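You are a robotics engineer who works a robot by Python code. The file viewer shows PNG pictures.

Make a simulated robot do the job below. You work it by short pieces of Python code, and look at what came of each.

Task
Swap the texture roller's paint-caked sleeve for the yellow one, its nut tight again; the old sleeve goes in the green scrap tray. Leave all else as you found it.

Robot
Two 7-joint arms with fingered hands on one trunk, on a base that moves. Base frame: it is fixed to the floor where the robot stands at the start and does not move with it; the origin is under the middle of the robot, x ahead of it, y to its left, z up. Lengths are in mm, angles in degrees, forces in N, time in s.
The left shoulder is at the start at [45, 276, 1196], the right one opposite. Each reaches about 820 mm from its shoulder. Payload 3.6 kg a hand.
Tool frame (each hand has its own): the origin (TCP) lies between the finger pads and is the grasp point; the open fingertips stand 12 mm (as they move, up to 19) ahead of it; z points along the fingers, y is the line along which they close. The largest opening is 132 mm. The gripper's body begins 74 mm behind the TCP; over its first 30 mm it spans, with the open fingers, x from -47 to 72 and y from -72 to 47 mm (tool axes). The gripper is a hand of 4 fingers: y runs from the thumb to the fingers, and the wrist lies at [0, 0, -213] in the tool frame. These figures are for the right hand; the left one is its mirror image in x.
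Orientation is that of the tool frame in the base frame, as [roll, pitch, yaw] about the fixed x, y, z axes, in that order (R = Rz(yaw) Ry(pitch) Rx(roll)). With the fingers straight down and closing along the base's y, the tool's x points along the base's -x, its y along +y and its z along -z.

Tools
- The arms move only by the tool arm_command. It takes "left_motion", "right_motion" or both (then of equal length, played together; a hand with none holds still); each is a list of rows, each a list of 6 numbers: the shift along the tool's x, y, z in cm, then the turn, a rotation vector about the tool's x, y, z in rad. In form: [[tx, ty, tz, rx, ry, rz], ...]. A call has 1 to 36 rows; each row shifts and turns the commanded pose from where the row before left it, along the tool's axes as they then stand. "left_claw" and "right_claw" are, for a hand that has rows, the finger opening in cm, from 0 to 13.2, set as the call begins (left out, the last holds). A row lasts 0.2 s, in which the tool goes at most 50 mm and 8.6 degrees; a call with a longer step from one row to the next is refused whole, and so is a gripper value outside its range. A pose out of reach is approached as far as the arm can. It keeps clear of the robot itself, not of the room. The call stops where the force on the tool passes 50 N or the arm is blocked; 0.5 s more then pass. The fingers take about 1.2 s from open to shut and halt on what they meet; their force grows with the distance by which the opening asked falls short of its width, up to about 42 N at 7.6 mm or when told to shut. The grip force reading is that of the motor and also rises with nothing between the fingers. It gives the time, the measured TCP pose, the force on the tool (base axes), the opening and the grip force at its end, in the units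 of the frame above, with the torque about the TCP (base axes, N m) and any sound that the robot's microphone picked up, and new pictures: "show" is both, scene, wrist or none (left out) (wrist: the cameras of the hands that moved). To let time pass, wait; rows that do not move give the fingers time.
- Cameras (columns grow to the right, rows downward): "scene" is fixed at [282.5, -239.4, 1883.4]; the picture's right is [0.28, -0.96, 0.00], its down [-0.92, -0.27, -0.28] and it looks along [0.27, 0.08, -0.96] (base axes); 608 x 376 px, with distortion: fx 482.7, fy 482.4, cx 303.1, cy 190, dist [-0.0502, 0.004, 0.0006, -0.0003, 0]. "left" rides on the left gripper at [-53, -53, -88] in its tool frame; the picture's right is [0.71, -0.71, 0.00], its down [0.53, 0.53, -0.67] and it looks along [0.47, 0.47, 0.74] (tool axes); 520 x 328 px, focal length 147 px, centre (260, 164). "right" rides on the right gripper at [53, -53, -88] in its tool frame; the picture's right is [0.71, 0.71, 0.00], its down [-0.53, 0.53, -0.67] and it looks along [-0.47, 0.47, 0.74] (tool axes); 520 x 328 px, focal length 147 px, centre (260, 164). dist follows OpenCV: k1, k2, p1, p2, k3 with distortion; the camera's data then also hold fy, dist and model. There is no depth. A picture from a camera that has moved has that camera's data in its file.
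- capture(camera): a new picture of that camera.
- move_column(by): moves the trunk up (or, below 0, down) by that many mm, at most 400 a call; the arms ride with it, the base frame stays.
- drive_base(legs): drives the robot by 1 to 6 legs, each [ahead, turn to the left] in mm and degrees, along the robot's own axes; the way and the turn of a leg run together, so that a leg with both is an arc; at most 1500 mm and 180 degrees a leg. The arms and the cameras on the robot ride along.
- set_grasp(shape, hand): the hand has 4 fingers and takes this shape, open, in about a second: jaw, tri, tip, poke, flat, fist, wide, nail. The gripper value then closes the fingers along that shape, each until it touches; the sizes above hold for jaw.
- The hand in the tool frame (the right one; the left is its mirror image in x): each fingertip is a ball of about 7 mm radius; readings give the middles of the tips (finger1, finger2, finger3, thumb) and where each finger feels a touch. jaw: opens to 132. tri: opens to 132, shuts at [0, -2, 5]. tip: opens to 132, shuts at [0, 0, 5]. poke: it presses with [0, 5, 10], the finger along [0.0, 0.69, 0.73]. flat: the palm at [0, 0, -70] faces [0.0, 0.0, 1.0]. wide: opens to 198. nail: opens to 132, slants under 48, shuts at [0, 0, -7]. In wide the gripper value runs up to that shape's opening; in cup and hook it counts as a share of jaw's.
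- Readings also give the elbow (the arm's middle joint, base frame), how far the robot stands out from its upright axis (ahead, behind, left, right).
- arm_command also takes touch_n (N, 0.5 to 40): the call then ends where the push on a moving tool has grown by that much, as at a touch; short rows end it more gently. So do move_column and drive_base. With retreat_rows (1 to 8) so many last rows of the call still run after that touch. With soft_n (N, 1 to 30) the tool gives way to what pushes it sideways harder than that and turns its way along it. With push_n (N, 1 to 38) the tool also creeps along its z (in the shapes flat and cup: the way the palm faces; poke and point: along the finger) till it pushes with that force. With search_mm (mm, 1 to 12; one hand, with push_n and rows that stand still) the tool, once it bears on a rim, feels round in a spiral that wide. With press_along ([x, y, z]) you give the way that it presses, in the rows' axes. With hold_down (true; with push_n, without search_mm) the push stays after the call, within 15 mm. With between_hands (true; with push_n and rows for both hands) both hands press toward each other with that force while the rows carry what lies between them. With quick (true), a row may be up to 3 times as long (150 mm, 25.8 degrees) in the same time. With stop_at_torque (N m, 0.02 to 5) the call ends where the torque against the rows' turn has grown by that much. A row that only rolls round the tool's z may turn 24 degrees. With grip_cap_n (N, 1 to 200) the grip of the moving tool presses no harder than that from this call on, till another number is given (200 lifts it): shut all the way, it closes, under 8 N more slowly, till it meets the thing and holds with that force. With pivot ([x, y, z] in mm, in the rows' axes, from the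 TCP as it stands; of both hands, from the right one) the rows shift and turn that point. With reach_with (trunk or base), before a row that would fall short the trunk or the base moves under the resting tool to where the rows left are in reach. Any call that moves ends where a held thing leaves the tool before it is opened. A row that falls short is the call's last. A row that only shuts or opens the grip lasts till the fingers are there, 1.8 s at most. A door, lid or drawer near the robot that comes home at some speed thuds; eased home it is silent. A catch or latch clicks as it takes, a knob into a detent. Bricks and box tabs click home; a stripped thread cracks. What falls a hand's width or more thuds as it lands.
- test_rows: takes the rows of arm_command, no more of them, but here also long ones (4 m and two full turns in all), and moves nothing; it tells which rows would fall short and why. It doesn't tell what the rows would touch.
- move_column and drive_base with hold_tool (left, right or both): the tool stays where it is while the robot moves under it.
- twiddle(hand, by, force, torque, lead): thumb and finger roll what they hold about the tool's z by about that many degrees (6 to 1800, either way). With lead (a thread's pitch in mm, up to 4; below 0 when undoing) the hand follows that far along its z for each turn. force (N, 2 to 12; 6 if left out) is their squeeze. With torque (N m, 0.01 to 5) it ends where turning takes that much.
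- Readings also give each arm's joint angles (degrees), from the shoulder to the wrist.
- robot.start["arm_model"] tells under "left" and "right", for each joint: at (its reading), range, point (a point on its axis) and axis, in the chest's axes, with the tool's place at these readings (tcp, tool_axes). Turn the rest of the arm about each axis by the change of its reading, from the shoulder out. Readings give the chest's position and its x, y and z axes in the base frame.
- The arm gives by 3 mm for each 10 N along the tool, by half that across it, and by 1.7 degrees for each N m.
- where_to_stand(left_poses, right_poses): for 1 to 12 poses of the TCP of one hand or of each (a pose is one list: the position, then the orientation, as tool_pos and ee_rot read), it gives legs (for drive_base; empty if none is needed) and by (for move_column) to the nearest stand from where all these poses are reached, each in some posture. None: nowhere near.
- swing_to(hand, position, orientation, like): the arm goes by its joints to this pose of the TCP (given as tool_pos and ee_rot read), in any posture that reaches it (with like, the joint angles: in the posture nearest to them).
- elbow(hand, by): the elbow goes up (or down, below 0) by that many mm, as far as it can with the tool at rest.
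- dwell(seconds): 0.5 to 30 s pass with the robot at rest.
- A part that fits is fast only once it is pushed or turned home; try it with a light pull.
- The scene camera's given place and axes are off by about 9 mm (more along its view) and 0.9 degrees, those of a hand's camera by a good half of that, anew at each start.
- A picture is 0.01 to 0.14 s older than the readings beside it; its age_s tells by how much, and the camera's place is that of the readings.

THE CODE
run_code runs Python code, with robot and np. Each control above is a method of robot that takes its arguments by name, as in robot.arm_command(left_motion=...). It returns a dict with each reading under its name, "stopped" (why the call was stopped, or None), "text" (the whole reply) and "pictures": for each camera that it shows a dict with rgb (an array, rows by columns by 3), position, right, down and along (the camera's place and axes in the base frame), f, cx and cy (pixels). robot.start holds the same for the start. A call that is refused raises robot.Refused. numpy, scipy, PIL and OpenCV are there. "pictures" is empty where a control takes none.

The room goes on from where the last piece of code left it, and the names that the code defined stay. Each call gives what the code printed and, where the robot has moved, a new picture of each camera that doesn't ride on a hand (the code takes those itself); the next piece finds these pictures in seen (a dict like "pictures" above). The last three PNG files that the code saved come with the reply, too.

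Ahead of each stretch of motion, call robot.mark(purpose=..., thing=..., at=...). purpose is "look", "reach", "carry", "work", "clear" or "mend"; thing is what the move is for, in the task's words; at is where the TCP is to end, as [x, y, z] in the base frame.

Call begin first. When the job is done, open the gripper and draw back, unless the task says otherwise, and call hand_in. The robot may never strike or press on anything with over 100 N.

Request:
begin()

```text
The code runs in /workdir/runs/start0.
time_s: 0.0
left_tool_pos: [417.1, -9.7, 1073.5]
left_ee_rot: [180.0, 0.1, 180.0]
left_force: [0.1, 0.3, -0.4]
left_moment: [0.01, 0.0, 0.01]
left_grip_width: 131.9
left_finger_force: 0.1
left_shape: jaw
left_fingertips: [[-73.2, -0.3, 5.3], [0.3, 72.4, 5.3], [72.9, 0.3, 5.1], [0.3, -72.7, 5.1]]
left_joint angles: [99.9, 24.9, -69.0, 86.1, -79.8, 95.4, -7.5]
left_elbow: [352.2, 267.9, 1255.8]
right_tool_pos: [292.9, -395.4, 1089.0]
right_ee_rot: [-179.9, 0.0, 180.0]
right_force: [-0.3, 0.3, -0.5]
right_moment: [0.01, 0.0, 0.01]
right_grip_width: 131.8
right_finger_force: 0.1
right_shape: jaw
right_fingertips: [[72.6, -0.6, 5.2], [-0.3, 72.3, 4.9], [-72.8, 0.3, 5.4], [0.5, -73.3, 4.8]]
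right_joint angles: [30.0, 104.0, -8.1, 129.6, -66.0, 95.7, 135.4]
right_elbow: [71.9, -580.6, 1265.3]
trunk travel left (down, up): [-450.0, 226.0]
robot x, y, heading: [-2.2, -3.5, -0.1]
stands out: [499.0, 250.0, 352.0, 654.0]
chest position: [5.7, -0.7, 1172.9]
chest axes: [[0.9998, 0.0, -0.0217], [0.0, 1.0, 0.0001], [0.0217, -0.0001, 0.9998]]
at 0 s; pictures: scene
```

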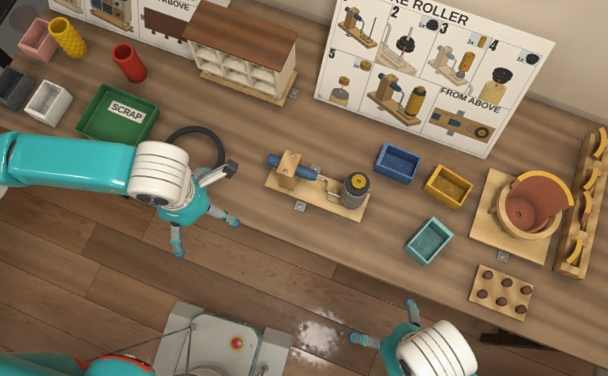

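```python
import numpy as np, cv2
from PIL import Image
s=robot.start
print(s.keys())
print(s['arm_model'])
print({k:(v if k!='rgb' else v.shape) for k,v in s['pictures']['scene'].items()})
def save(rgb,name,box=None,k=3):
    im=Image.fromarray(rgb)
    if box: im=im.crop(box)
    im=im.resize((int(im.width*k),int(im.height*k)),Image.LANCZOS); im.save(name)
sc=s['pictures']['scene']['rgb']
save(sc,'a.png',None,2.6)
save(sc,'b.png',(300,0,570,170),6)
save(sc,'c.png',(250,130,410,240),8)
```

```text
dict_keys(['stopped', 'text', 'time_s', 'left_tool_pos', 'left_ee_rot', 'left_force', 'left_moment', 'left_grip_width', 'left_finger_force', 'left_shape', 'left_fingertips', 'left_joint angles', 'left_elbow', 'right_tool_pos', 'right_ee_rot', 'right_force', 'right_moment', 'right_grip_width', 'right_finger_force', 'right_shape', 'right_fingertips', 'right_joint angles', 'right_elbow', 'trunk travel left (down, up)', 'robot x, y, heading', 'stands out', 'chest position', 'chest axes', 'pictures', 'arm_model'])
{'left': {'at': [99.94, 24.93, -69.05, 86.15, -79.76, 95.42, -7.47], 'range': [[-66.0, 170.0], [-23.0, 147.0], [-147.0, 147.0], [2.0, 144.0], [-164.0, 164.0], [-115.0, 115.0], [-172.0, 172.0]], 'point': [[19.1, 214.6, 1.5], [38.9, 275.7, 24.0], [130.2, 283.0, 43.1], [345.1, 271.1, 90.1], [385.2, 184.3, 104.8], [410.1, -9.0, 123.9], [411.3, -9.0, 68.9]], 'axis': [[0.0002, -0.9554, -0.2955], [-0.1734, -0.291, 0.9409], [-0.9758, -0.0782, -0.204], [0.2094, -0.0691, -0.9754], [-0.1275, 0.9871, -0.0973], [0.9913, 0.1302, 0.0214], [-0.0216, 0.0001, 0.9998]], 'slides': [False, False, False, False, False, False, False], 'tcp': [414.7, -9.0, -88.9], 'tool_axes': [[-0.9998, -0.0001, -0.0216], [-0.0001, 1.0, -0.0001], [0.0216, -0.0001, -0.9998]]}, 'right': {'at': [30.0, 104.01, -8.12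, 129.63, -66.0, 95.69, 135.36], 'range': [[-66.0, 170.0], [-23.0, 147.0], [-147.0, 147.0], [2.0, 144.0], [-164.0, 164.0], [-115.0, 115.0], [-172.0, 172.0]], 'point': [[19.1, -214.5, 1.5], [29.1, -281.8, 4.1], [31.7, -372.4, 27.4], [64.8, -580.4, 92.2], [146.9, -534.7, 114.9], [283.3, -396.0, 137.3], [284.5, -396.0, 82.3]], 'axis': [[-0.0002, -0.9553, 0.2956], [-0.8656, -0.1478, -0.4783], [0.0276, -0.9681, 0.2492], [-0.3726, 0.2214, 0.9012], [0.6969, 0.7081, 0.1142], [-0.7114, 0.7026, -0.0154], [0.0216, -0.0001, -0.9998]], 'slides': [False, False, False, False, False, False, False], 'tcp': [287.9, -396.0, -75.6], 'tool_axes': [[-0.9998, 0.0, -0.0216], [0.0, 1.0, -0.0001], [0.0216, -0.0001, -0.9998]]}}
{'position': array([ 282.5, -239.4, 1883.4]), 'right': array([ 0.279 , -0.9603,  0.    ]), 'down': array([-0.9215, -0.2678, -0.2815]), 'along': array([ 0.2703,  0.0785, -0.9596]), 'f': 482.7, 'cx': 303.1, 'cy': 190.0, 'fy': 482.4, 'dist': array([-0.0502,  0.004 ,  0.0006, -0.0003,  0.    ]), 'model': 'radial', 'age_s': 0.044, 'rgb': (376, 608, 3)}
at 0 s; pictures: a.png, b.png, c.png
```

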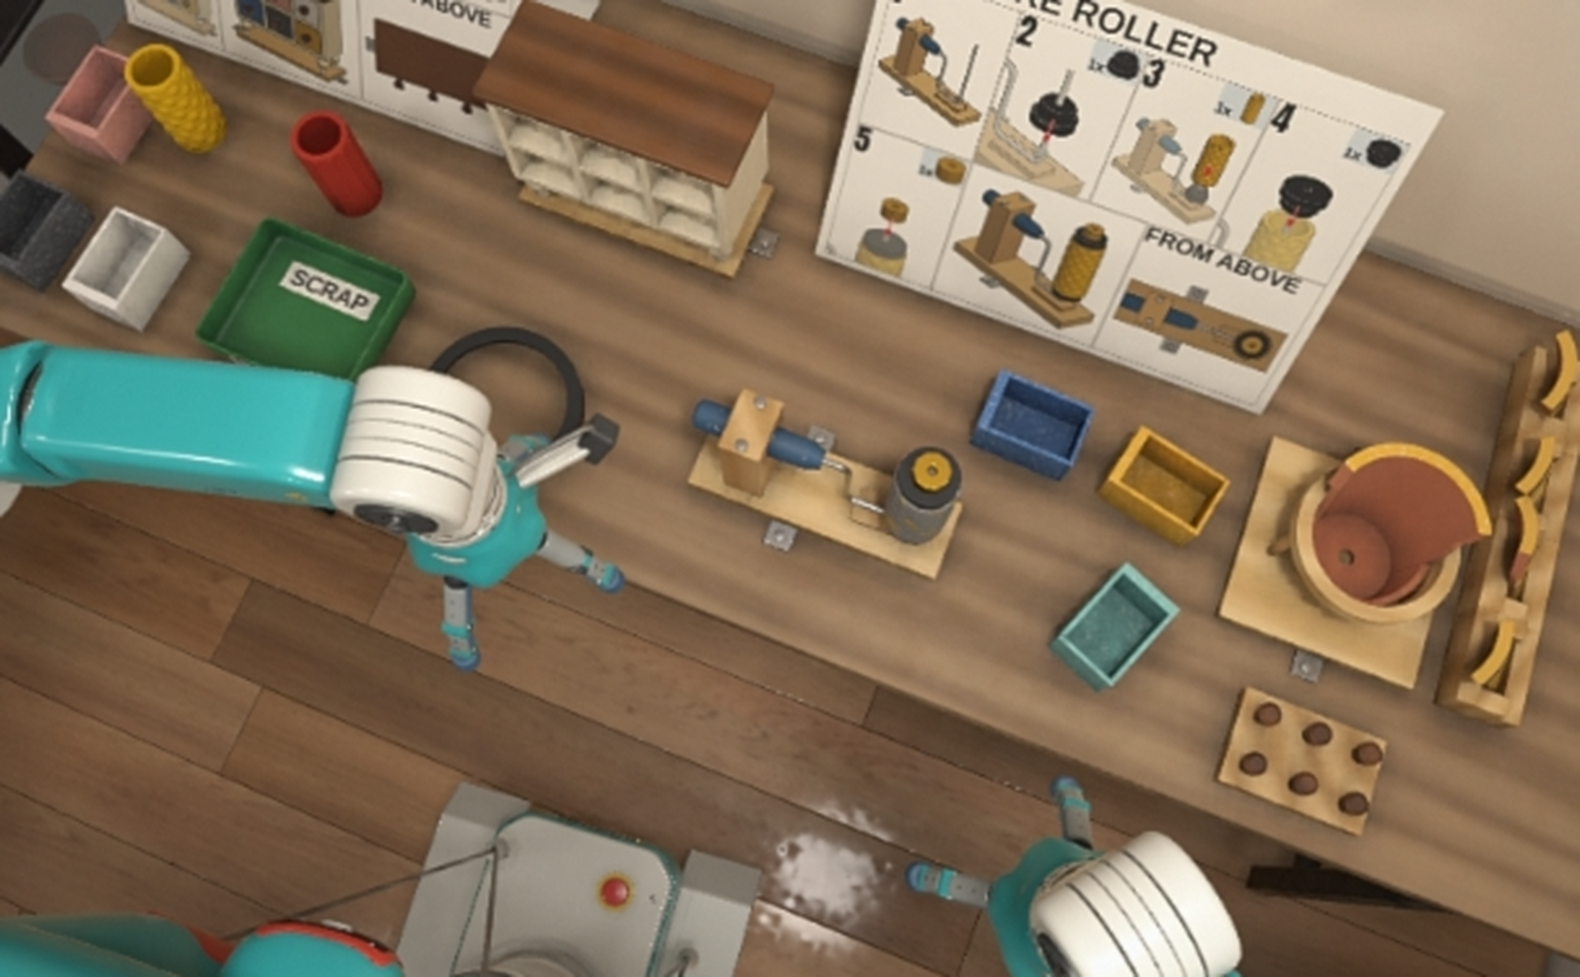

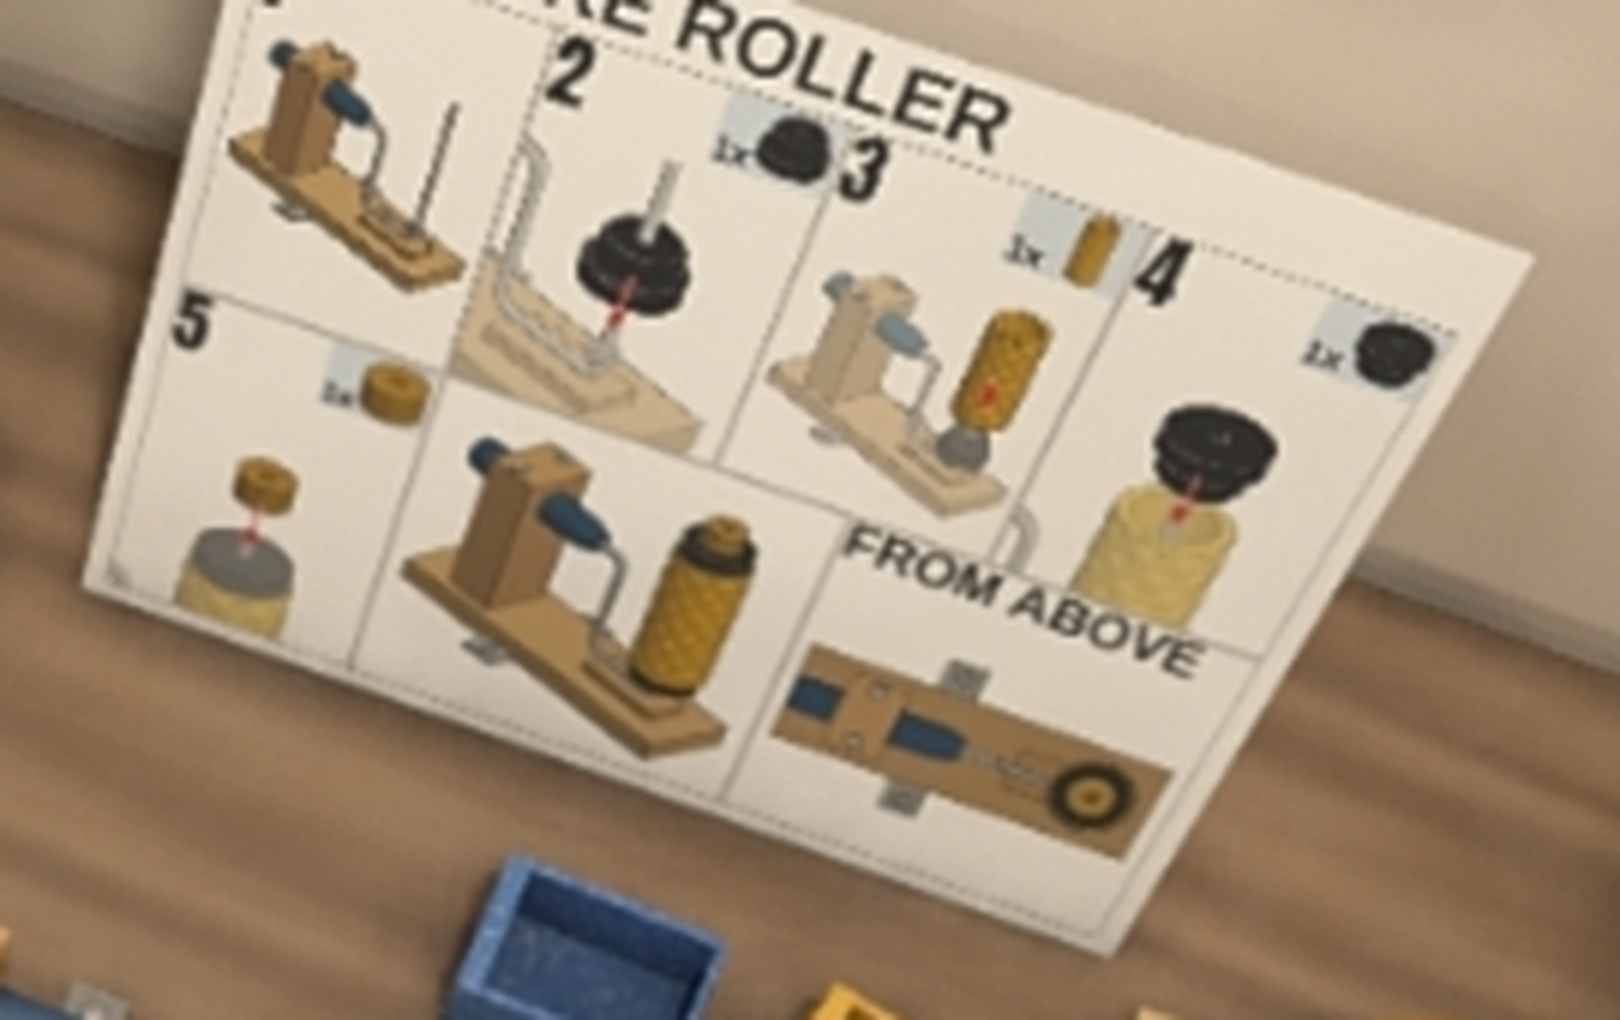

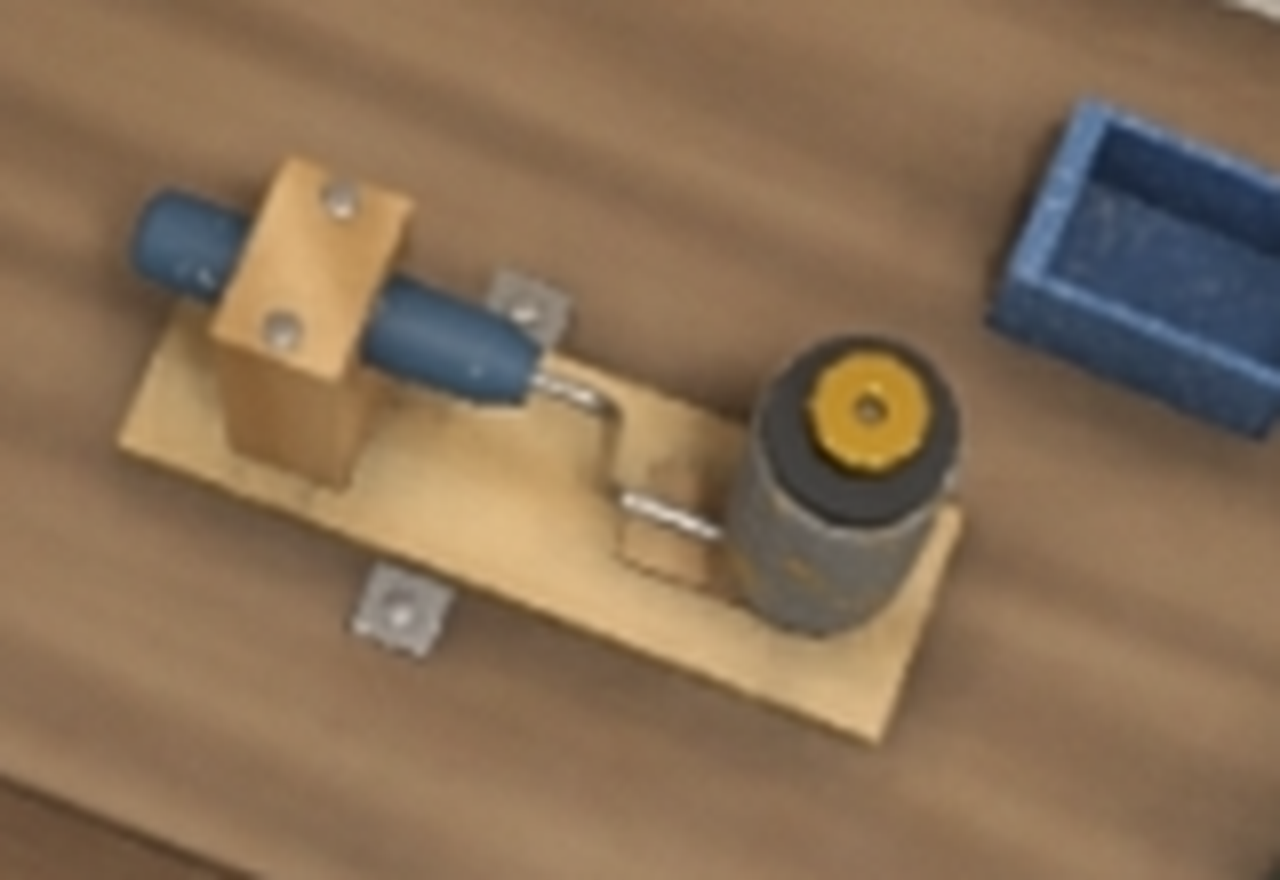

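```python
L0=robot.capture(camera='left'); R0=robot.capture(camera='right')
print(L0['text'])
pl=L0['pictures']['left']; pr=R0['pictures']['right']
print({k:v for k,v in pl.items() if k!='rgb'})
print({k:v for k,v in pr.items() if k!='rgb'})
save(pl['rgb'],'a.png',None,3)
save(pr['rgb'],'b.png',None,3)
save(sc,'c.png',(0,0,200,170),7)
```

```text
taken
{'position': array([ 472.9,  -63.2, 1159. ]), 'right': array([-7.075e-01, -7.067e-01,  2.000e-04]), 'down': array([-0.5252,  0.5261,  0.6689]), 'along': array([-0.4728,  0.4732, -0.7433]), 'f': 146.7, 'cx': 260.0, 'cy': 164.0, 'age_s': 0.054}
{'position': array([ 239.9, -450. , 1175.6]), 'right': array([-0.7078,  0.7064,  0.0008]), 'down': array([0.5261, 0.5263, 0.668 ]), 'along': array([ 0.4715,  0.4732, -0.7442]), 'f': 146.7, 'cx': 260.0, 'cy': 164.0, 'age_s': 0.042}
at 0 s; pictures: a.png, b.png, c.png
```

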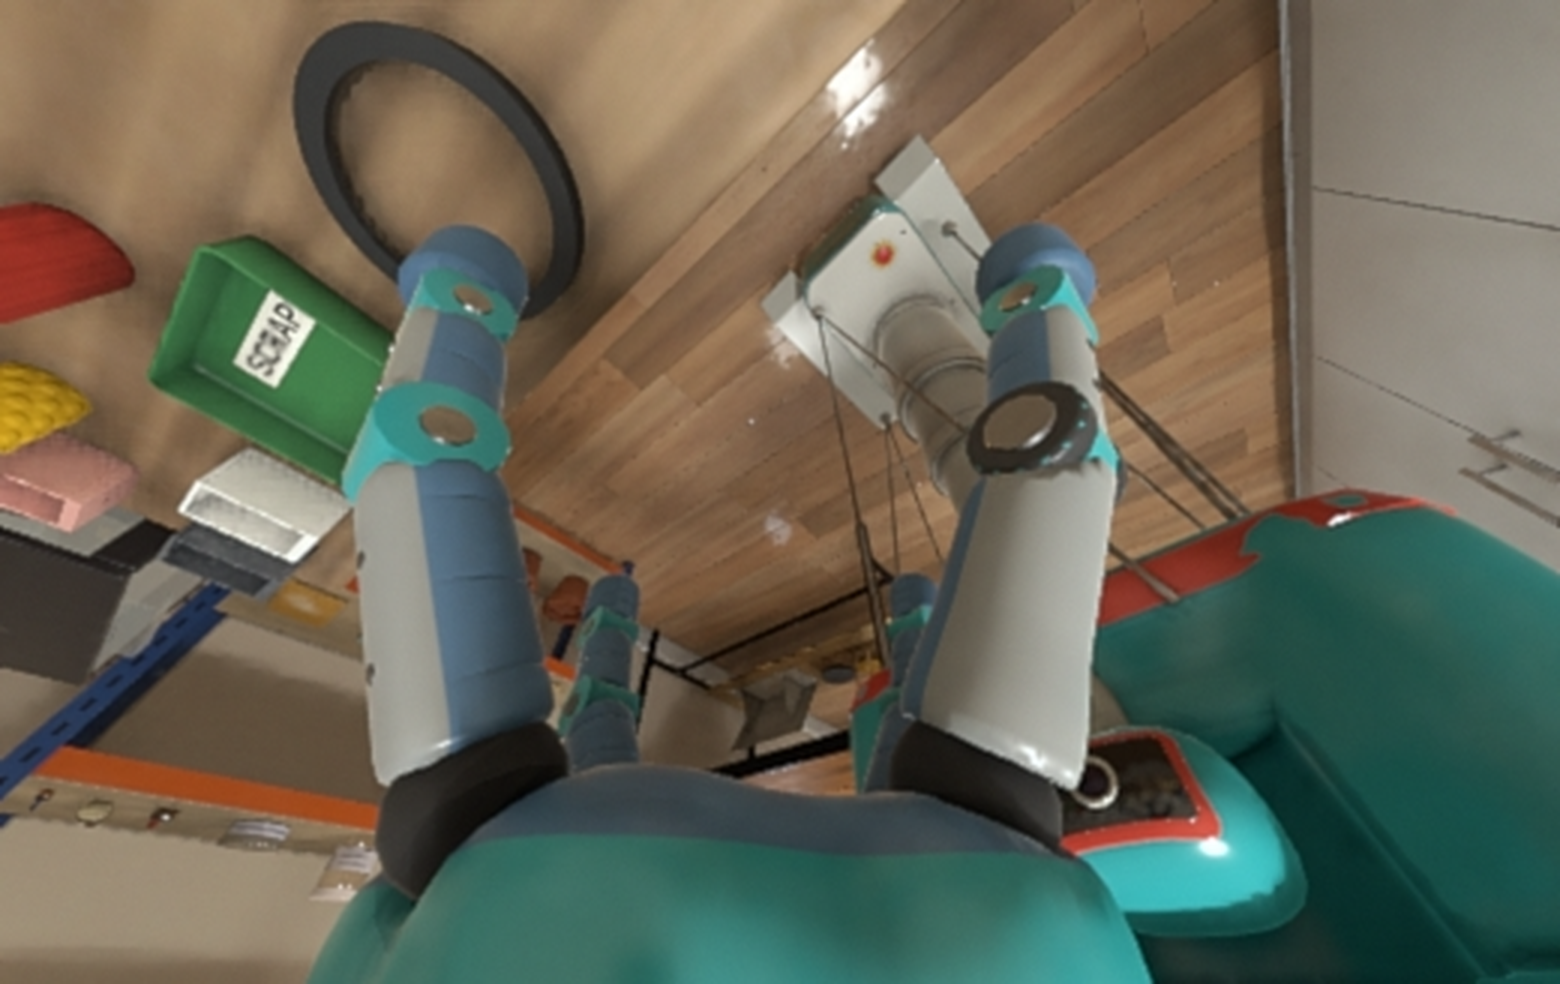

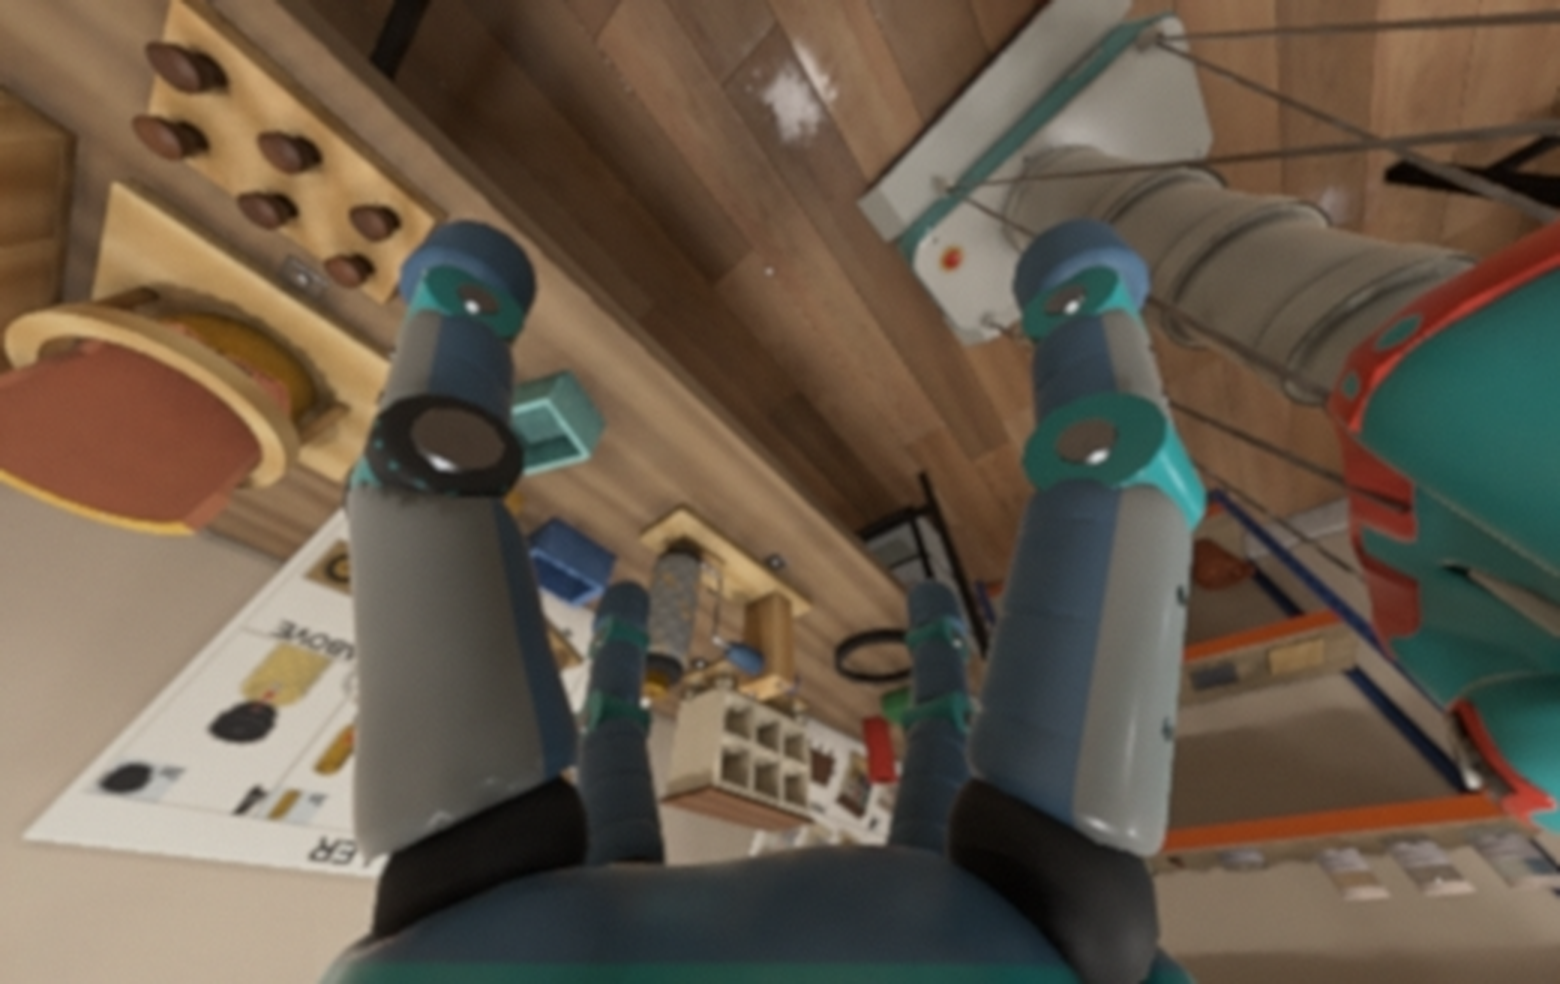

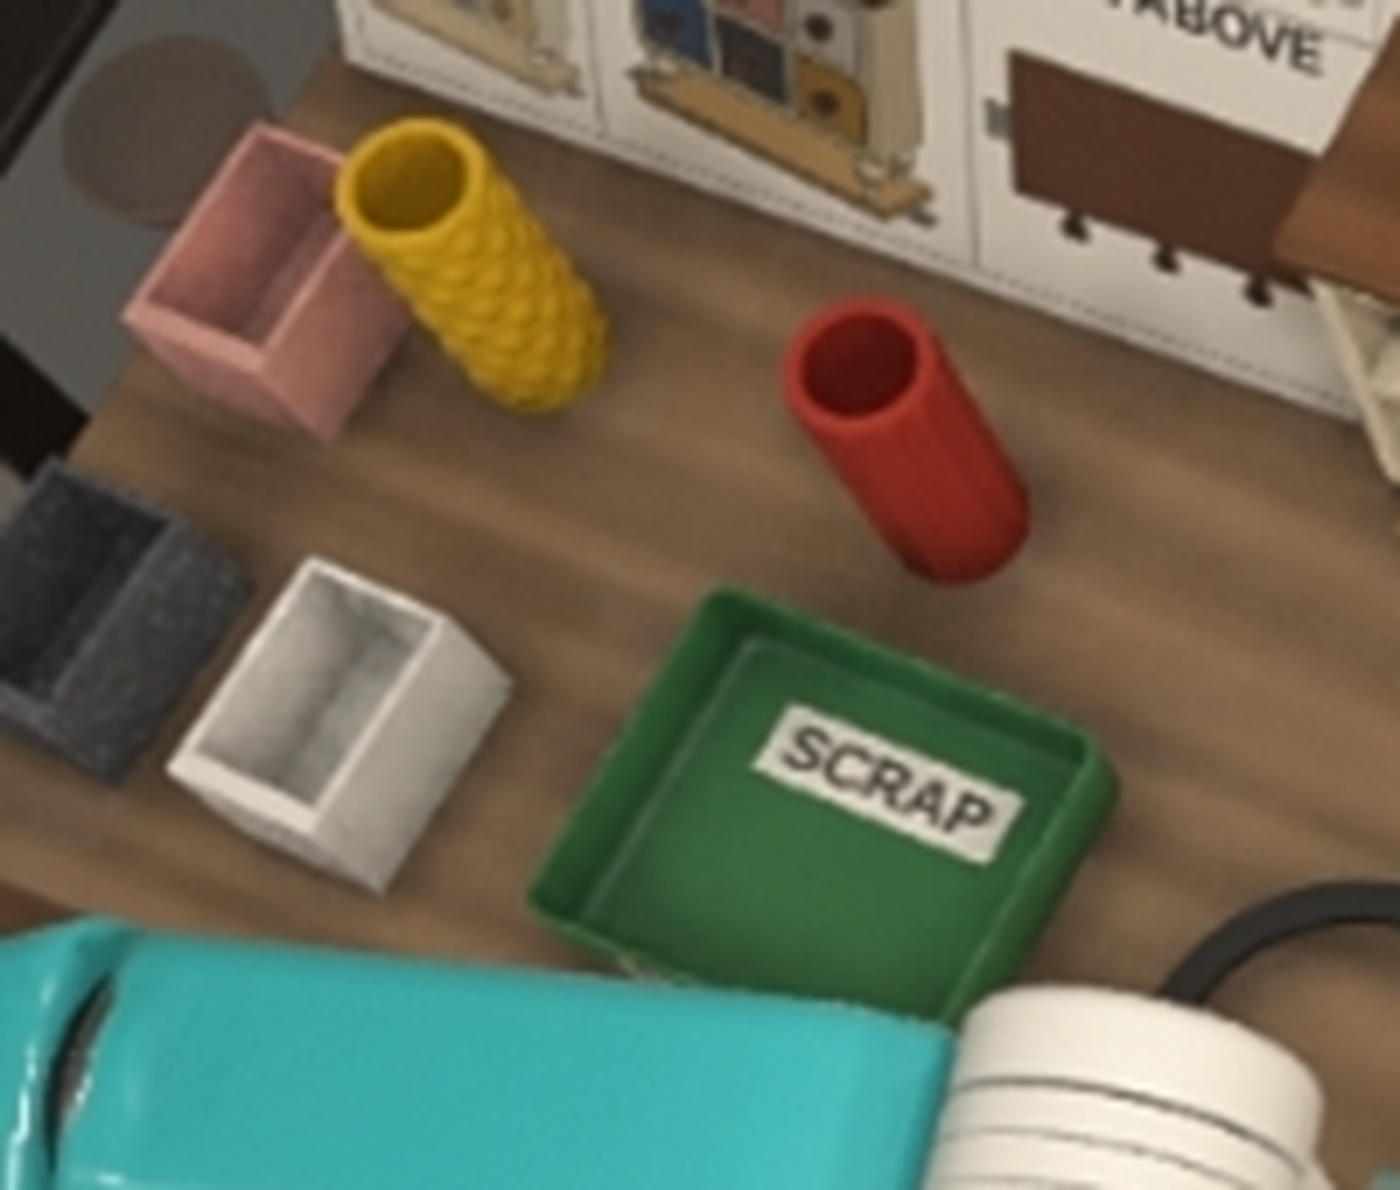

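```python
from scipy.spatial.transform import Rotation as Rot
np.set_printoptions(precision=1,suppress=True)
def ray(p,u,v):
    fy=p.get('fy',p['f'])
    x=(u-p['cx'])/p['f']; y=(v-p['cy'])/fy
    if 'dist' in p and p['dist'] is not None:
        K=np.array([[p['f'],0,p['cx']],[0,fy,p['cy']],[0,0,1.]])
        x,y=cv2.undistortPoints(np.array([[[u,v]]],float),K,np.array(p['dist'],float))[0,0]
    d=np.array(p['right'])*x+np.array(p['down'])*y+np.array(p['along'])
    return np.array(p['position'],float),d/np.linalg.norm(d)
def onz(p,u,v,z):
    o,d=ray(p,u,v); return o+d*(z-o[2])/d[2]
def tri(*obs):
    A=np.zeros((3,3));b=np.zeros(3);rs=[]
    for p,u,v in obs:
        o,d=ray(p,u,v);M=np.eye(3)-np.outer(d,d);A+=M;b+=M@o;rs.append((o,M))
    X=np.linalg.solve(A,b)
    return X,np.array([np.linalg.norm(M@(X-o)) for o,M in rs])
def proj(p,X):
    X=np.atleast_2d(np.array(X,float))-np.array(p['position'])
    c=np.stack([X@np.array(p['right']),X@np.array(p['down']),X@np.array(p['along'])],1)
    x=c[:,0]/c[:,2];y=c[:,1]/c[:,2]
    if 'dist' in p and p['dist'] is not None:
        k1,k2,p1,p2,k3=p['dist'];r2=x*x+y*y;f=1+k1*r2+k2*r2*r2+k3*r2**3
        x,y=x*f+2*p1*x*y+p2*(r2+2*x*x),y*f+p1*(r2+2*y*y)+2*p2*x*y
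    return np.stack([x*p['f']+p['cx'],y*p.get('fy',p['f'])+p['cy']],1)
S0=s['pictures']['scene']
print('board FR',tri((S0,360,222.75),(pr,682/3,507/3)))
print('board BR',tri((S0,370.25,194.4),(pr,640/3,540/3)))
print('board FL',tri((S0,265,185.25),(pr,811/3,607/3)))
print('clip',tri((S0,300,206.4),(pr,775/3,563/3)))
print('nut',tri((S0,358.9,181.2),(pr,655/3,692/3)))
print('clip pot',tri((S0,1306/2.6,665/2.6),(pr,302/3,275/3)))
print('pot board',tri((S0,1414/2.6,688/2.6),(pr,113/3,182/3)))
print('knob board',tri((S0,1218/2.6,779/2.6),(pr,440/3,213/3)))
print('tray BL top',tri((S0,722/7,592/7),(pl,155/3,378/3)))
print('tray BR top',tri((S0,1095/7,738/7),(pl,200/3,248/3)))
print('scrap label BL',tri((S0,790/7,706/7),(pl,233/3,362/3)))
print('scrap label BR',tri((S0,1022/7,793/7),(pl,268/3,291/3)))
print('scrap label FR',tri((S0,990/7,865/7),(pl,314/3,319/3)))
print('scrap label FL',tri((S0,752/7,768/7),(pl,277/3,387/3)))
print('white bottom',tri((S0,513/7,685/7),(pl,247/3,447/3)))
print('white top',tri((S0,441/7,608/7),(pl,192/3,484/3)))
save(pr['rgb'],'a.png',(190,150,330,290),9)
save(pl['rgb'],'b.png',(0,50,160,210),8)
```

```text
board FR (array([ 538.5, -295.8,  842.5]), array([0.1, 0.1]))
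board BR (array([ 605.7, -301.5,  849.7]), array([0.1, 0.1]))
board FL (array([561.3, -69.7, 847.8]), array([0.4, 0.4]))
clip (array([ 538.6, -158.2,  838.3]), array([0.5, 0.5]))
nut (array([ 572.6, -264. , 1015. ]), array([0.7, 0.7]))
clip pot (array([ 556.2, -623.2,  829. ]), array([5., 5.]))
pot board (array([ 556.6, -706.5,  848.2]), array([3.9, 3.9]))
knob board (array([ 442.5, -566.8,  829.5]), array([3.4, 3.4]))
tray BL top (array([691.7, 377.6, 857.6]), array([0.8, 0.8]))
tray BR top (array([671.1, 230. , 865.3]), array([0.4, 0.4]))
scrap label BL (array([667.2, 352.1, 832.3]), array([0.7, 0.7]))
scrap label BR (array([654.5, 259.2, 838.2]), array([1.2, 1.2]))
scrap label FR (array([626.8, 259. , 839.4]), array([0.5, 0.5]))
scrap label FL (array([640.9, 356.6, 830.8]), array([0.5, 0.5]))
white bottom (array([648.3, 450. , 832.2]), array([0.8, 0.8]))
white top (array([649.9, 453.4, 881.7]), array([0.1, 0.1]))
at 0 s; pictures: a.png, b.png
```

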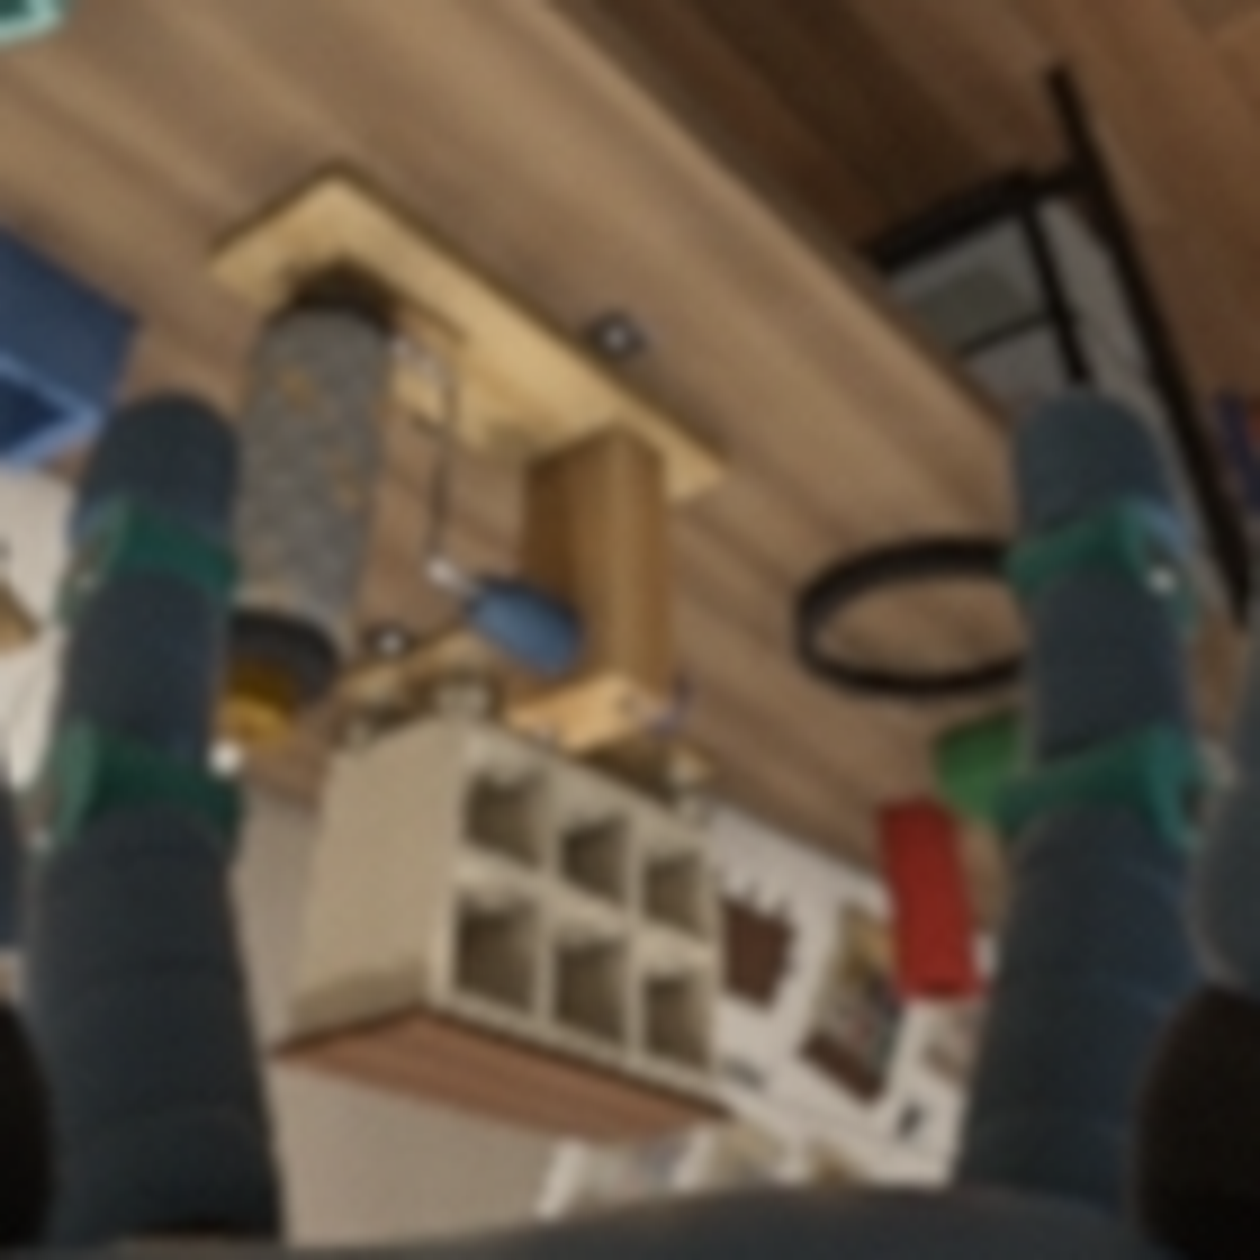

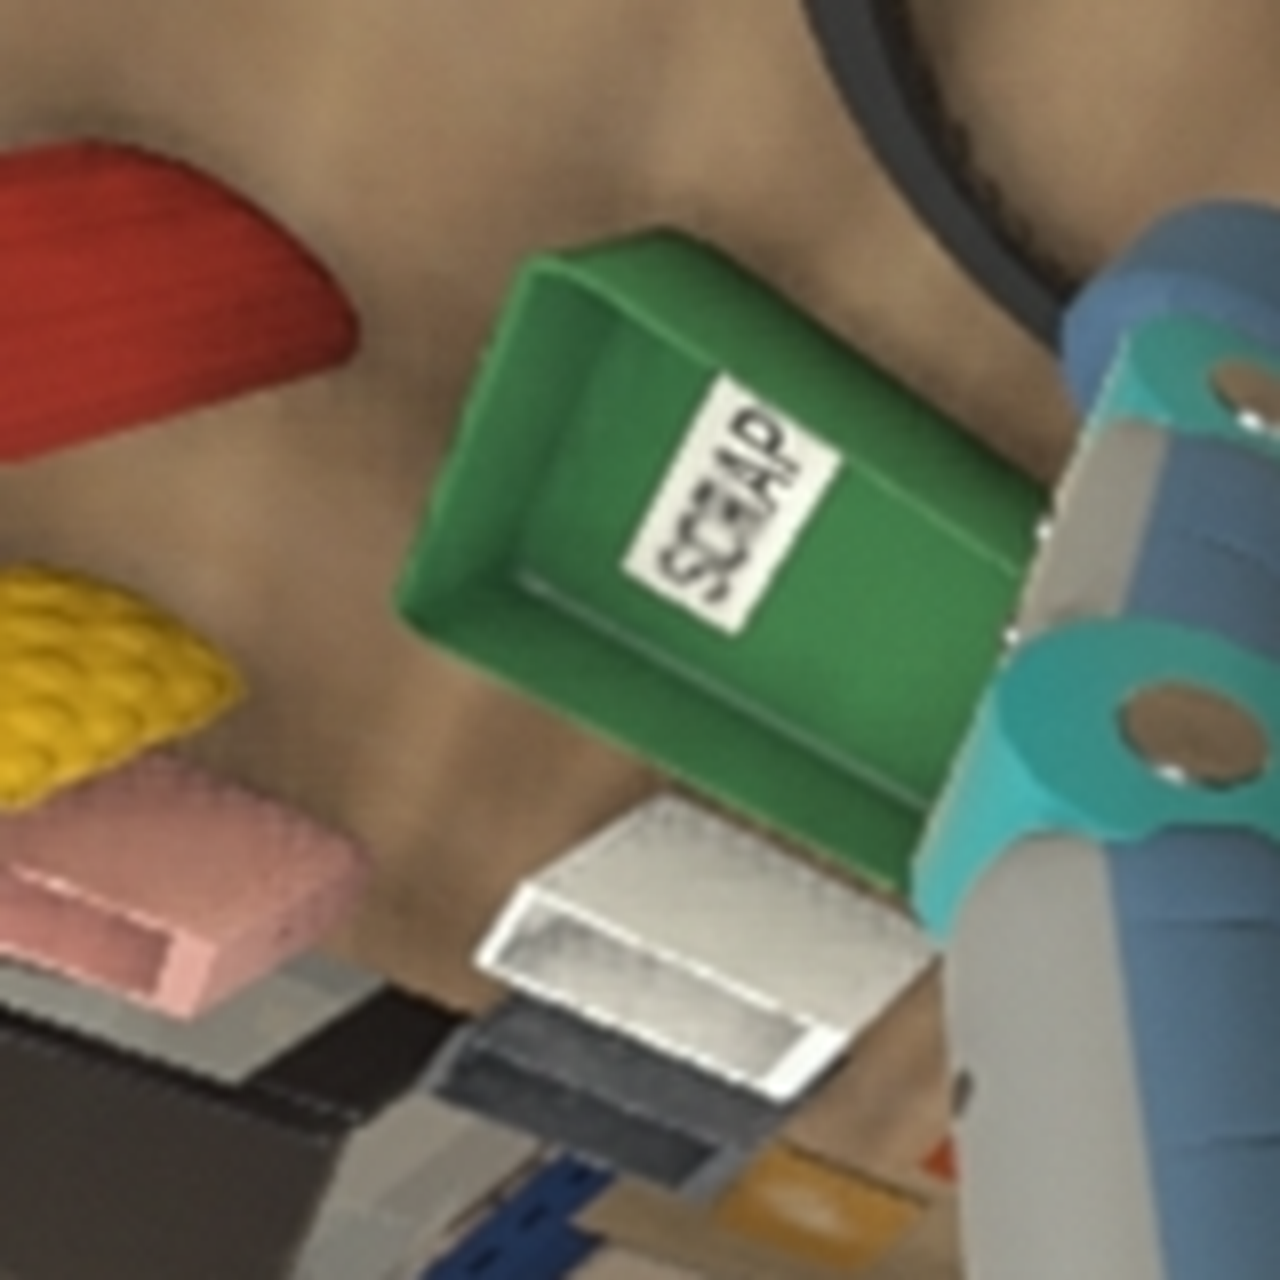

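```python
ZB=832
for n,(u,v) in dict(edge1=(0,330/2.6),edge2=(620/2.6,585/2.6),edge3=(1130/2.6,772/2.6),edge4=(1575/2.6,958/2.6),yb=(540/7,345/7),rb=(960/7,515/7),ringfar=(510/2.6,330/2.6),ringR=(582/2.6,400/2.6),teal=(1115/2.6,630/2.6),blue=(1030/2.6,440/2.6),legR=(1255/2.6,880/2.6)).items():
    print(n,onz(S0,u,v,ZB))
for z in (920,930,940,950,960):
    print(z,'ytop',onz(S0,412/7,185/7,z),'rtop',onz(S0,860/7,365/7,z))
for n,(u,v) in dict(BL=(722/7,592/7),BR=(1095/7,738/7),FL=(530/7,900/7)).items(): print('tray',n,onz(S0,u,v,862))
print('post',onz(S0,250+312/8,130+268/8,965))
print('base corners',onz(S0,460/2.6,785/2.6,150),onz(S0,757/2.6,868/2.6,150))
Y=[775,470,925]
for yaw in (180,135,225,90):
    lp=[[572,-264,970,180,0,yaw],[572,-264,1130,180,0,yaw],[610,305,935,180,0,yaw],Y+[180,0,yaw]]
    rp=[[572,-264,1005,180,0,180],[572,-264,1060,180,0,180],[520,-380,845,180,0,180]]
    r=robot.where_to_stand(left_poses=lp,right_poses=rp); print(yaw,r['text'])
```

```text
edge1 [527.4 592.9 832. ]
edge2 [460.6 -38.  832. ]
edge3 [ 427.9 -490.8  832. ]
edge4 [ 381.2 -872.4  832. ]
yb [775.5 497.9 832. ]
rb [752.2 323.3 832. ]
ringfar [657.7 133.3 832. ]
ringR [611.4  48.  832. ]
teal [ 540.5 -453.7  832. ]
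blue [ 686.4 -345.3  832. ]
legR [ 371.4 -607.3  832. ]
920 ytop [779.9 505.  920. ] rtop [755.8 329.5 920. ]
930 ytop [774.7 497.3 930. ] rtop [750.9 323.5 930. ]
940 ytop [769.5 489.6 940. ] rtop [746.  317.6 940. ]
950 ytop [764.4 481.8 950. ] rtop [741.  311.7 950. ]
960 ytop [759.2 474.1 960. ] rtop [736.1 305.8 960. ]
tray BL [689.1 375.1 862. ]
tray BR [672.7 231.3 862. ]
tray FL [565.9 392.  862. ]
post [ 586.8 -121.4  965. ]
base corners [252.1 214.5 150. ] [ 261.8 -202.6  150. ]
180 legs: [[0.0, -14.0], [309.2, 0.0], [0.0, -1.0]]
by: 0.0
135 legs: [[0.0, -14.0], [309.2, 0.0], [0.0, -1.0]]
by: 0.0
225 legs: [[0.0, -14.0], [309.2, 0.0], [0.0, -1.0]]
by: 0.0
90 legs: [[0.0, -14.0], [309.2, 0.0], [0.0, -1.0]]
by: 0.0
at 0 s; pictures: scene
```

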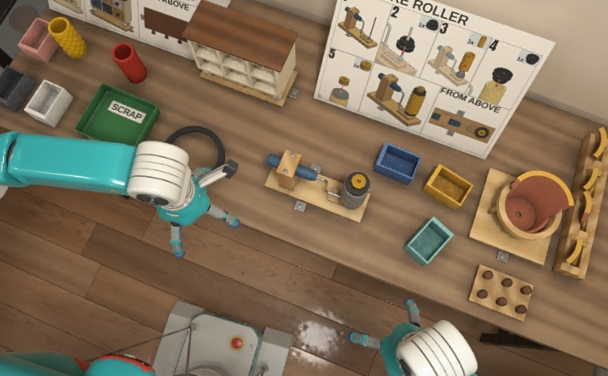

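```python
from scipy.spatial.transform import Slerp
def Rm(rpy): return Rot.from_euler('xyz',rpy,degrees=True)
def down(yaw): return Rm([180,0,yaw])
def rel_rows(p0,R0,poses):
    rows=[];p=np.array(p0,float);R=R0
    for q,Q in poses:
        q=np.array(q,float)
        rows.append(list(R.inv().apply(q-p)/10)+list((R.inv()*Q).as_rotvec()))
        p,R=q,Q
    return [[float(x) for x in r] for r in rows]
def virt(stand,p,yaw):
    bx,by,th=stand
    q=Rot.from_euler('z',-th,degrees=True).apply(np.array(p,float)-[bx,by,0])+[-2.2,-3.5,0]
    return q,down(yaw-th)
pL=np.array(s['left_tool_pos']);RL=Rm(s['left_ee_rot']);pR=np.array(s['right_tool_pos']);RR=Rm(s['right_ee_rot'])
for stand in [(170,-35,-12),(215,-45,-12),(250,-55,-12)]:
    seq=[([572,-264,1080],130),([572,-264,965],130),([572,-264,1130],130),([610,305,1080],180),([610,305,920],180),([610,305,1000],180),([775,497,1000],200),([775,497,910],200),([775,497,1080],200),([572,-264,1130],130)]
    rows=rel_rows(pL,RL,[virt(stand,p,y) for p,y in seq])
    try:
        r=robot.test_rows(left_motion=rows); print(stand,'L',r['text'])
    except Exception as e: print(e)
    seq=[([572,-264,1080],180),([572,-264,1005],180),([572,-264,1060],180),([500,-370,1060],180),([500,-370,845],180)]
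    rows=rel_rows(pR,RR,[virt(stand,p,y) for p,y in seq])
    r=robot.test_rows(right_motion=rows); print(stand,'R',r['text'])
```

```text
(170, -35, -12) L left hand would fall short: row 1, 2, 3, 10 (row 1: the arm would meet the robot's body; short by 26.0 mm and 8.0 degrees; no clear posture reaches the last pose from here; it does with the base 100.0 mm ahead and 0.0 to the left and the trunk moved by 150.0; it does with the tool turned by [-9.0, -12.0, 0.0] degrees about the base axes; with reach_with the robot looks for a place from which the rows are in reach)
left fingertips at the last pose, as now bent (base frame): [[497.0, -188.0, 1126.0], [485.0, -86.0, 1126.0], [382.0, -98.0, 1126.0], [395.0, -201.0, 1126.0]]
(170, -35, -12) R every row is in reach
right fingertips at the last pose, as now bent (base frame): [[318.0, -278.0, 842.0], [374.0, -192.0, 842.0], [459.0, -248.0, 842.0], [404.0, -334.0, 842.0]]
(215, -45, -12) L left hand would fall short: row 1, 2, 3, 10 (row 1: the arm would meet the robot's body; short by 13.0 mm and 4.0 degrees; no clear posture reaches the last pose from here; it does with the base 100.0 mm ahead and 0.0 to the left and the trunk moved by -150.0; it does with the tool turned by [-12.0, 9.0, 0.0] degrees about the base axes; with reach_with the robot looks for a place from which the rows are in reach)
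left fingertips at the last pose, as now bent (base frame): [[451.0, -188.0, 1126.0], [438.0, -85.0, 1126.0], [336.0, -98.0, 1126.0], [349.0, -200.0, 1126.0]]
(215, -45, -12) R every row is in reach
right fingertips at the last pose, as now bent (base frame): [[272.0, -277.0, 842.0], [328.0, -192.0, 842.0], [413.0, -247.0, 842.0], [358.0, -334.0, 842.0]]
(250, -55, -12) L left hand would fall short: row 1, 3, 10 (row 1: the arm would meet the robot's body; short by 3.0 mm and 1.0 degrees; the last pose is in reach with the trunk moved by 100.0 mm; with reach_with the robot looks for a place from which the rows are in reach)
left fingertips at the last pose, as now bent (base frame): [[415.0, -185.0, 1126.0], [402.0, -83.0, 1126.0], [300.0, -95.0, 1126.0], [312.0, -198.0, 1126.0]]
(250, -55, -12) R every row is in reach
right fingertips at the last pose, as now bent (base frame): [[236.0, -275.0, 842.0], [291.0, -189.0, 842.0], [377.0, -245.0, 842.0], [322.0, -331.0, 842.0]]
at 0 s; pictures: scene
```

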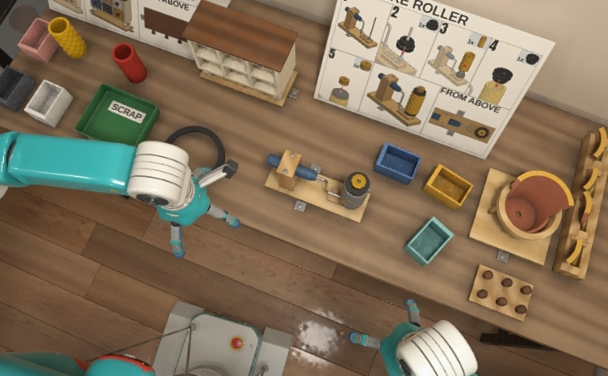

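```python
def arc(a,t):
    t=np.radians(t); return (a*np.sin(t)/t-2.2, a*(1-np.cos(t))/t-3.5, np.degrees(t))
for a,t in [(170,-22),(170,-28),(200,-20),(200,-25),(200,-30),(230,-20),(230,-25),(230,-30)]:
    stand=arc(a,t)
    seq=[([572,-264,1080],130),([572,-264,965],130),([572,-264,1140],130),([610,305,1080],180),([610,305,920],180),([610,305,1000],180),([775,497,1000],200),([775,497,910],200),([775,497,1080],200),([572,-264,1140],130)]
    rows=rel_rows(pL,RL,[virt(stand,p,y) for p,y in seq])
    r=robot.test_rows(left_motion=rows); print(a,t,np.array(stand),'L',r['text'].split('\n')[0][:150])
    seq=[([572,-264,1080],180),([572,-264,1005],180),([572,-264,1060],180),([500,-370,1060],180),([500,-370,845],180)]
    rows=rel_rows(pR,RR,[virt(stand,p,y) for p,y in seq])
    r=robot.test_rows(right_motion=rows); print('   R',r['text'].split('\n')[0][:150])
```

```text
170 -22 [163.7 -35.7 -22. ] L every row is in reach
   R right hand would fall short: row 1, 2, 3 (row 1: the arm would meet the other arm; short by 14.0 mm and 1.0 degrees; another posture of the arm reache
170 -28 [161.1 -44.2 -28. ] L every row is in reach
   R right hand would fall short: row 1, 2, 3, 4 (row 1: the arm would meet the other arm; short by 86.0 mm and 6.0 degrees; another posture of the arm rea
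200 -20 [193.8 -38.1 -20. ] L every row is in reach
   R every row is in reach
200 -25 [191.5 -46.4 -25. ] L every row is in reach
   R right hand would fall short: row 1, 2, 3, 4 (row 1: the arm would meet the other arm; short by 48.0 mm and 3.0 degrees; another posture of the arm rea
200 -30 [188.8 -54.7 -30. ] L every row is in reach
   R right hand would fall short: row 1, 2, 3, 4, 5 (row 1: the arm would meet the other arm; short by 94.0 mm and 6.0 degrees; the last pose is in reach w
230 -20 [223.2 -43.2 -20. ] L every row is in reach
   R every row is in reach
230 -25 [220.6 -52.9 -25. ] L every row is in reach
   R right hand would fall short: row 1, 2, 3 (row 1: the arm would meet the other arm; short by 36.0 mm and 3.0 degrees; another posture of the arm reache
230 -30 [217.4 -62.4 -30. ] L left hand would fall short: row 5 (row 5: joint 2 at its end (1 is at the shoulder); short by 150.0 mm and 0.0 degrees; another posture of the arm rea
   R right hand would fall short: row 1, 2, 3, 4 (row 1: the arm would meet the other arm; short by 79.0 mm and 6.0 degrees; another posture of the arm rea
at 0 s; pictures: scene
```

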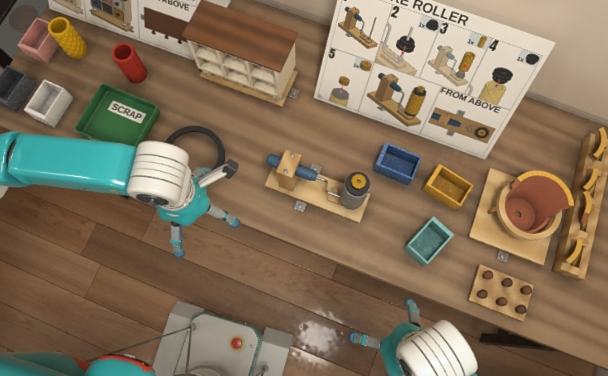

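```python
robot.mark(purpose="reach",thing="roller's nut",at=[572,-264,1008])
r=robot.drive_base(legs=[[210,-22]])
print(r['text'])
st=r
S1=r['pictures']['scene']; print({k:v for k,v in S1.items() if k!='rgb'})
pl1=robot.capture(camera='left')['pictures']['left']; pr1=robot.capture(camera='right')['pictures']['right']
save(pl1['rgb'],'a.png',None,3); save(pr1['rgb'],'b.png',None,3)
```

```text
time_s: 2.2
left_tool_pos: [589.3, -191.7, 1072.7]
left_ee_rot: [179.9, -0.1, 158.4]
left_force: [0.1, 0.0, -0.8]
left_moment: [-0.04, -0.02, 0.01]
left_grip_width: 131.9
left_finger_force: 0.0
left_shape: jaw
left_fingertips: [[-73.2, -0.3, 5.3], [0.3, 72.4, 5.3], [72.9, 0.3, 5.1], [0.3, -72.7, 5.1]]
left_joint angles: [99.9, 24.9, -69.1, 86.0, -79.7, 95.4, -7.5]
left_elbow: [632.5, 92.2, 1253.6]
right_tool_pos: [330.6, -505.0, 1088.7]
right_ee_rot: [180.0, -0.1, 158.4]
right_force: [-0.3, 0.4, -0.3]
right_moment: [-0.01, -0.03, -0.02]
right_grip_width: 131.8
right_finger_force: 0.1
right_shape: jaw
right_fingertips: [[72.6, -0.6, 5.2], [-0.3, 72.3, 4.9], [-72.8, 0.3, 5.4], [0.5, -73.3, 4.8]]
right_joint angles: [30.4, 103.6, -8.3, 129.6, -66.1, 96.1, 135.6]
right_elbow: [61.0, -596.6, 1263.1]
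trunk travel left (down, up): [-450.0, 226.0]
robot x, y, heading: [206.0, -31.5, -21.7]
stands out: [499.0, 259.0, 352.0, 655.0]
chest position: [210.1, -30.4, 1173.3]
chest axes: [[0.9293, -0.3687, -0.0214], [0.3688, 0.9295, 0.0003], [0.0198, -0.0082, 0.9998]]
{'position': array([ 282.5, -239.4, 1883.4]), 'right': array([ 0.3, -1. ,  0. ]), 'down': array([-0.9, -0.3, -0.3]), 'along': array([ 0.3,  0.1, -1. ]), 'f': 482.7, 'cx': 303.1, 'cy': 190.0, 'fy': 482.4, 'dist': array([-0.1,  0. ,  0. , -0. ,  0. ]), 'model': 'radial', 'age_s': 0.075}
at 2 s; pictures: scene, a.png, b.png
```

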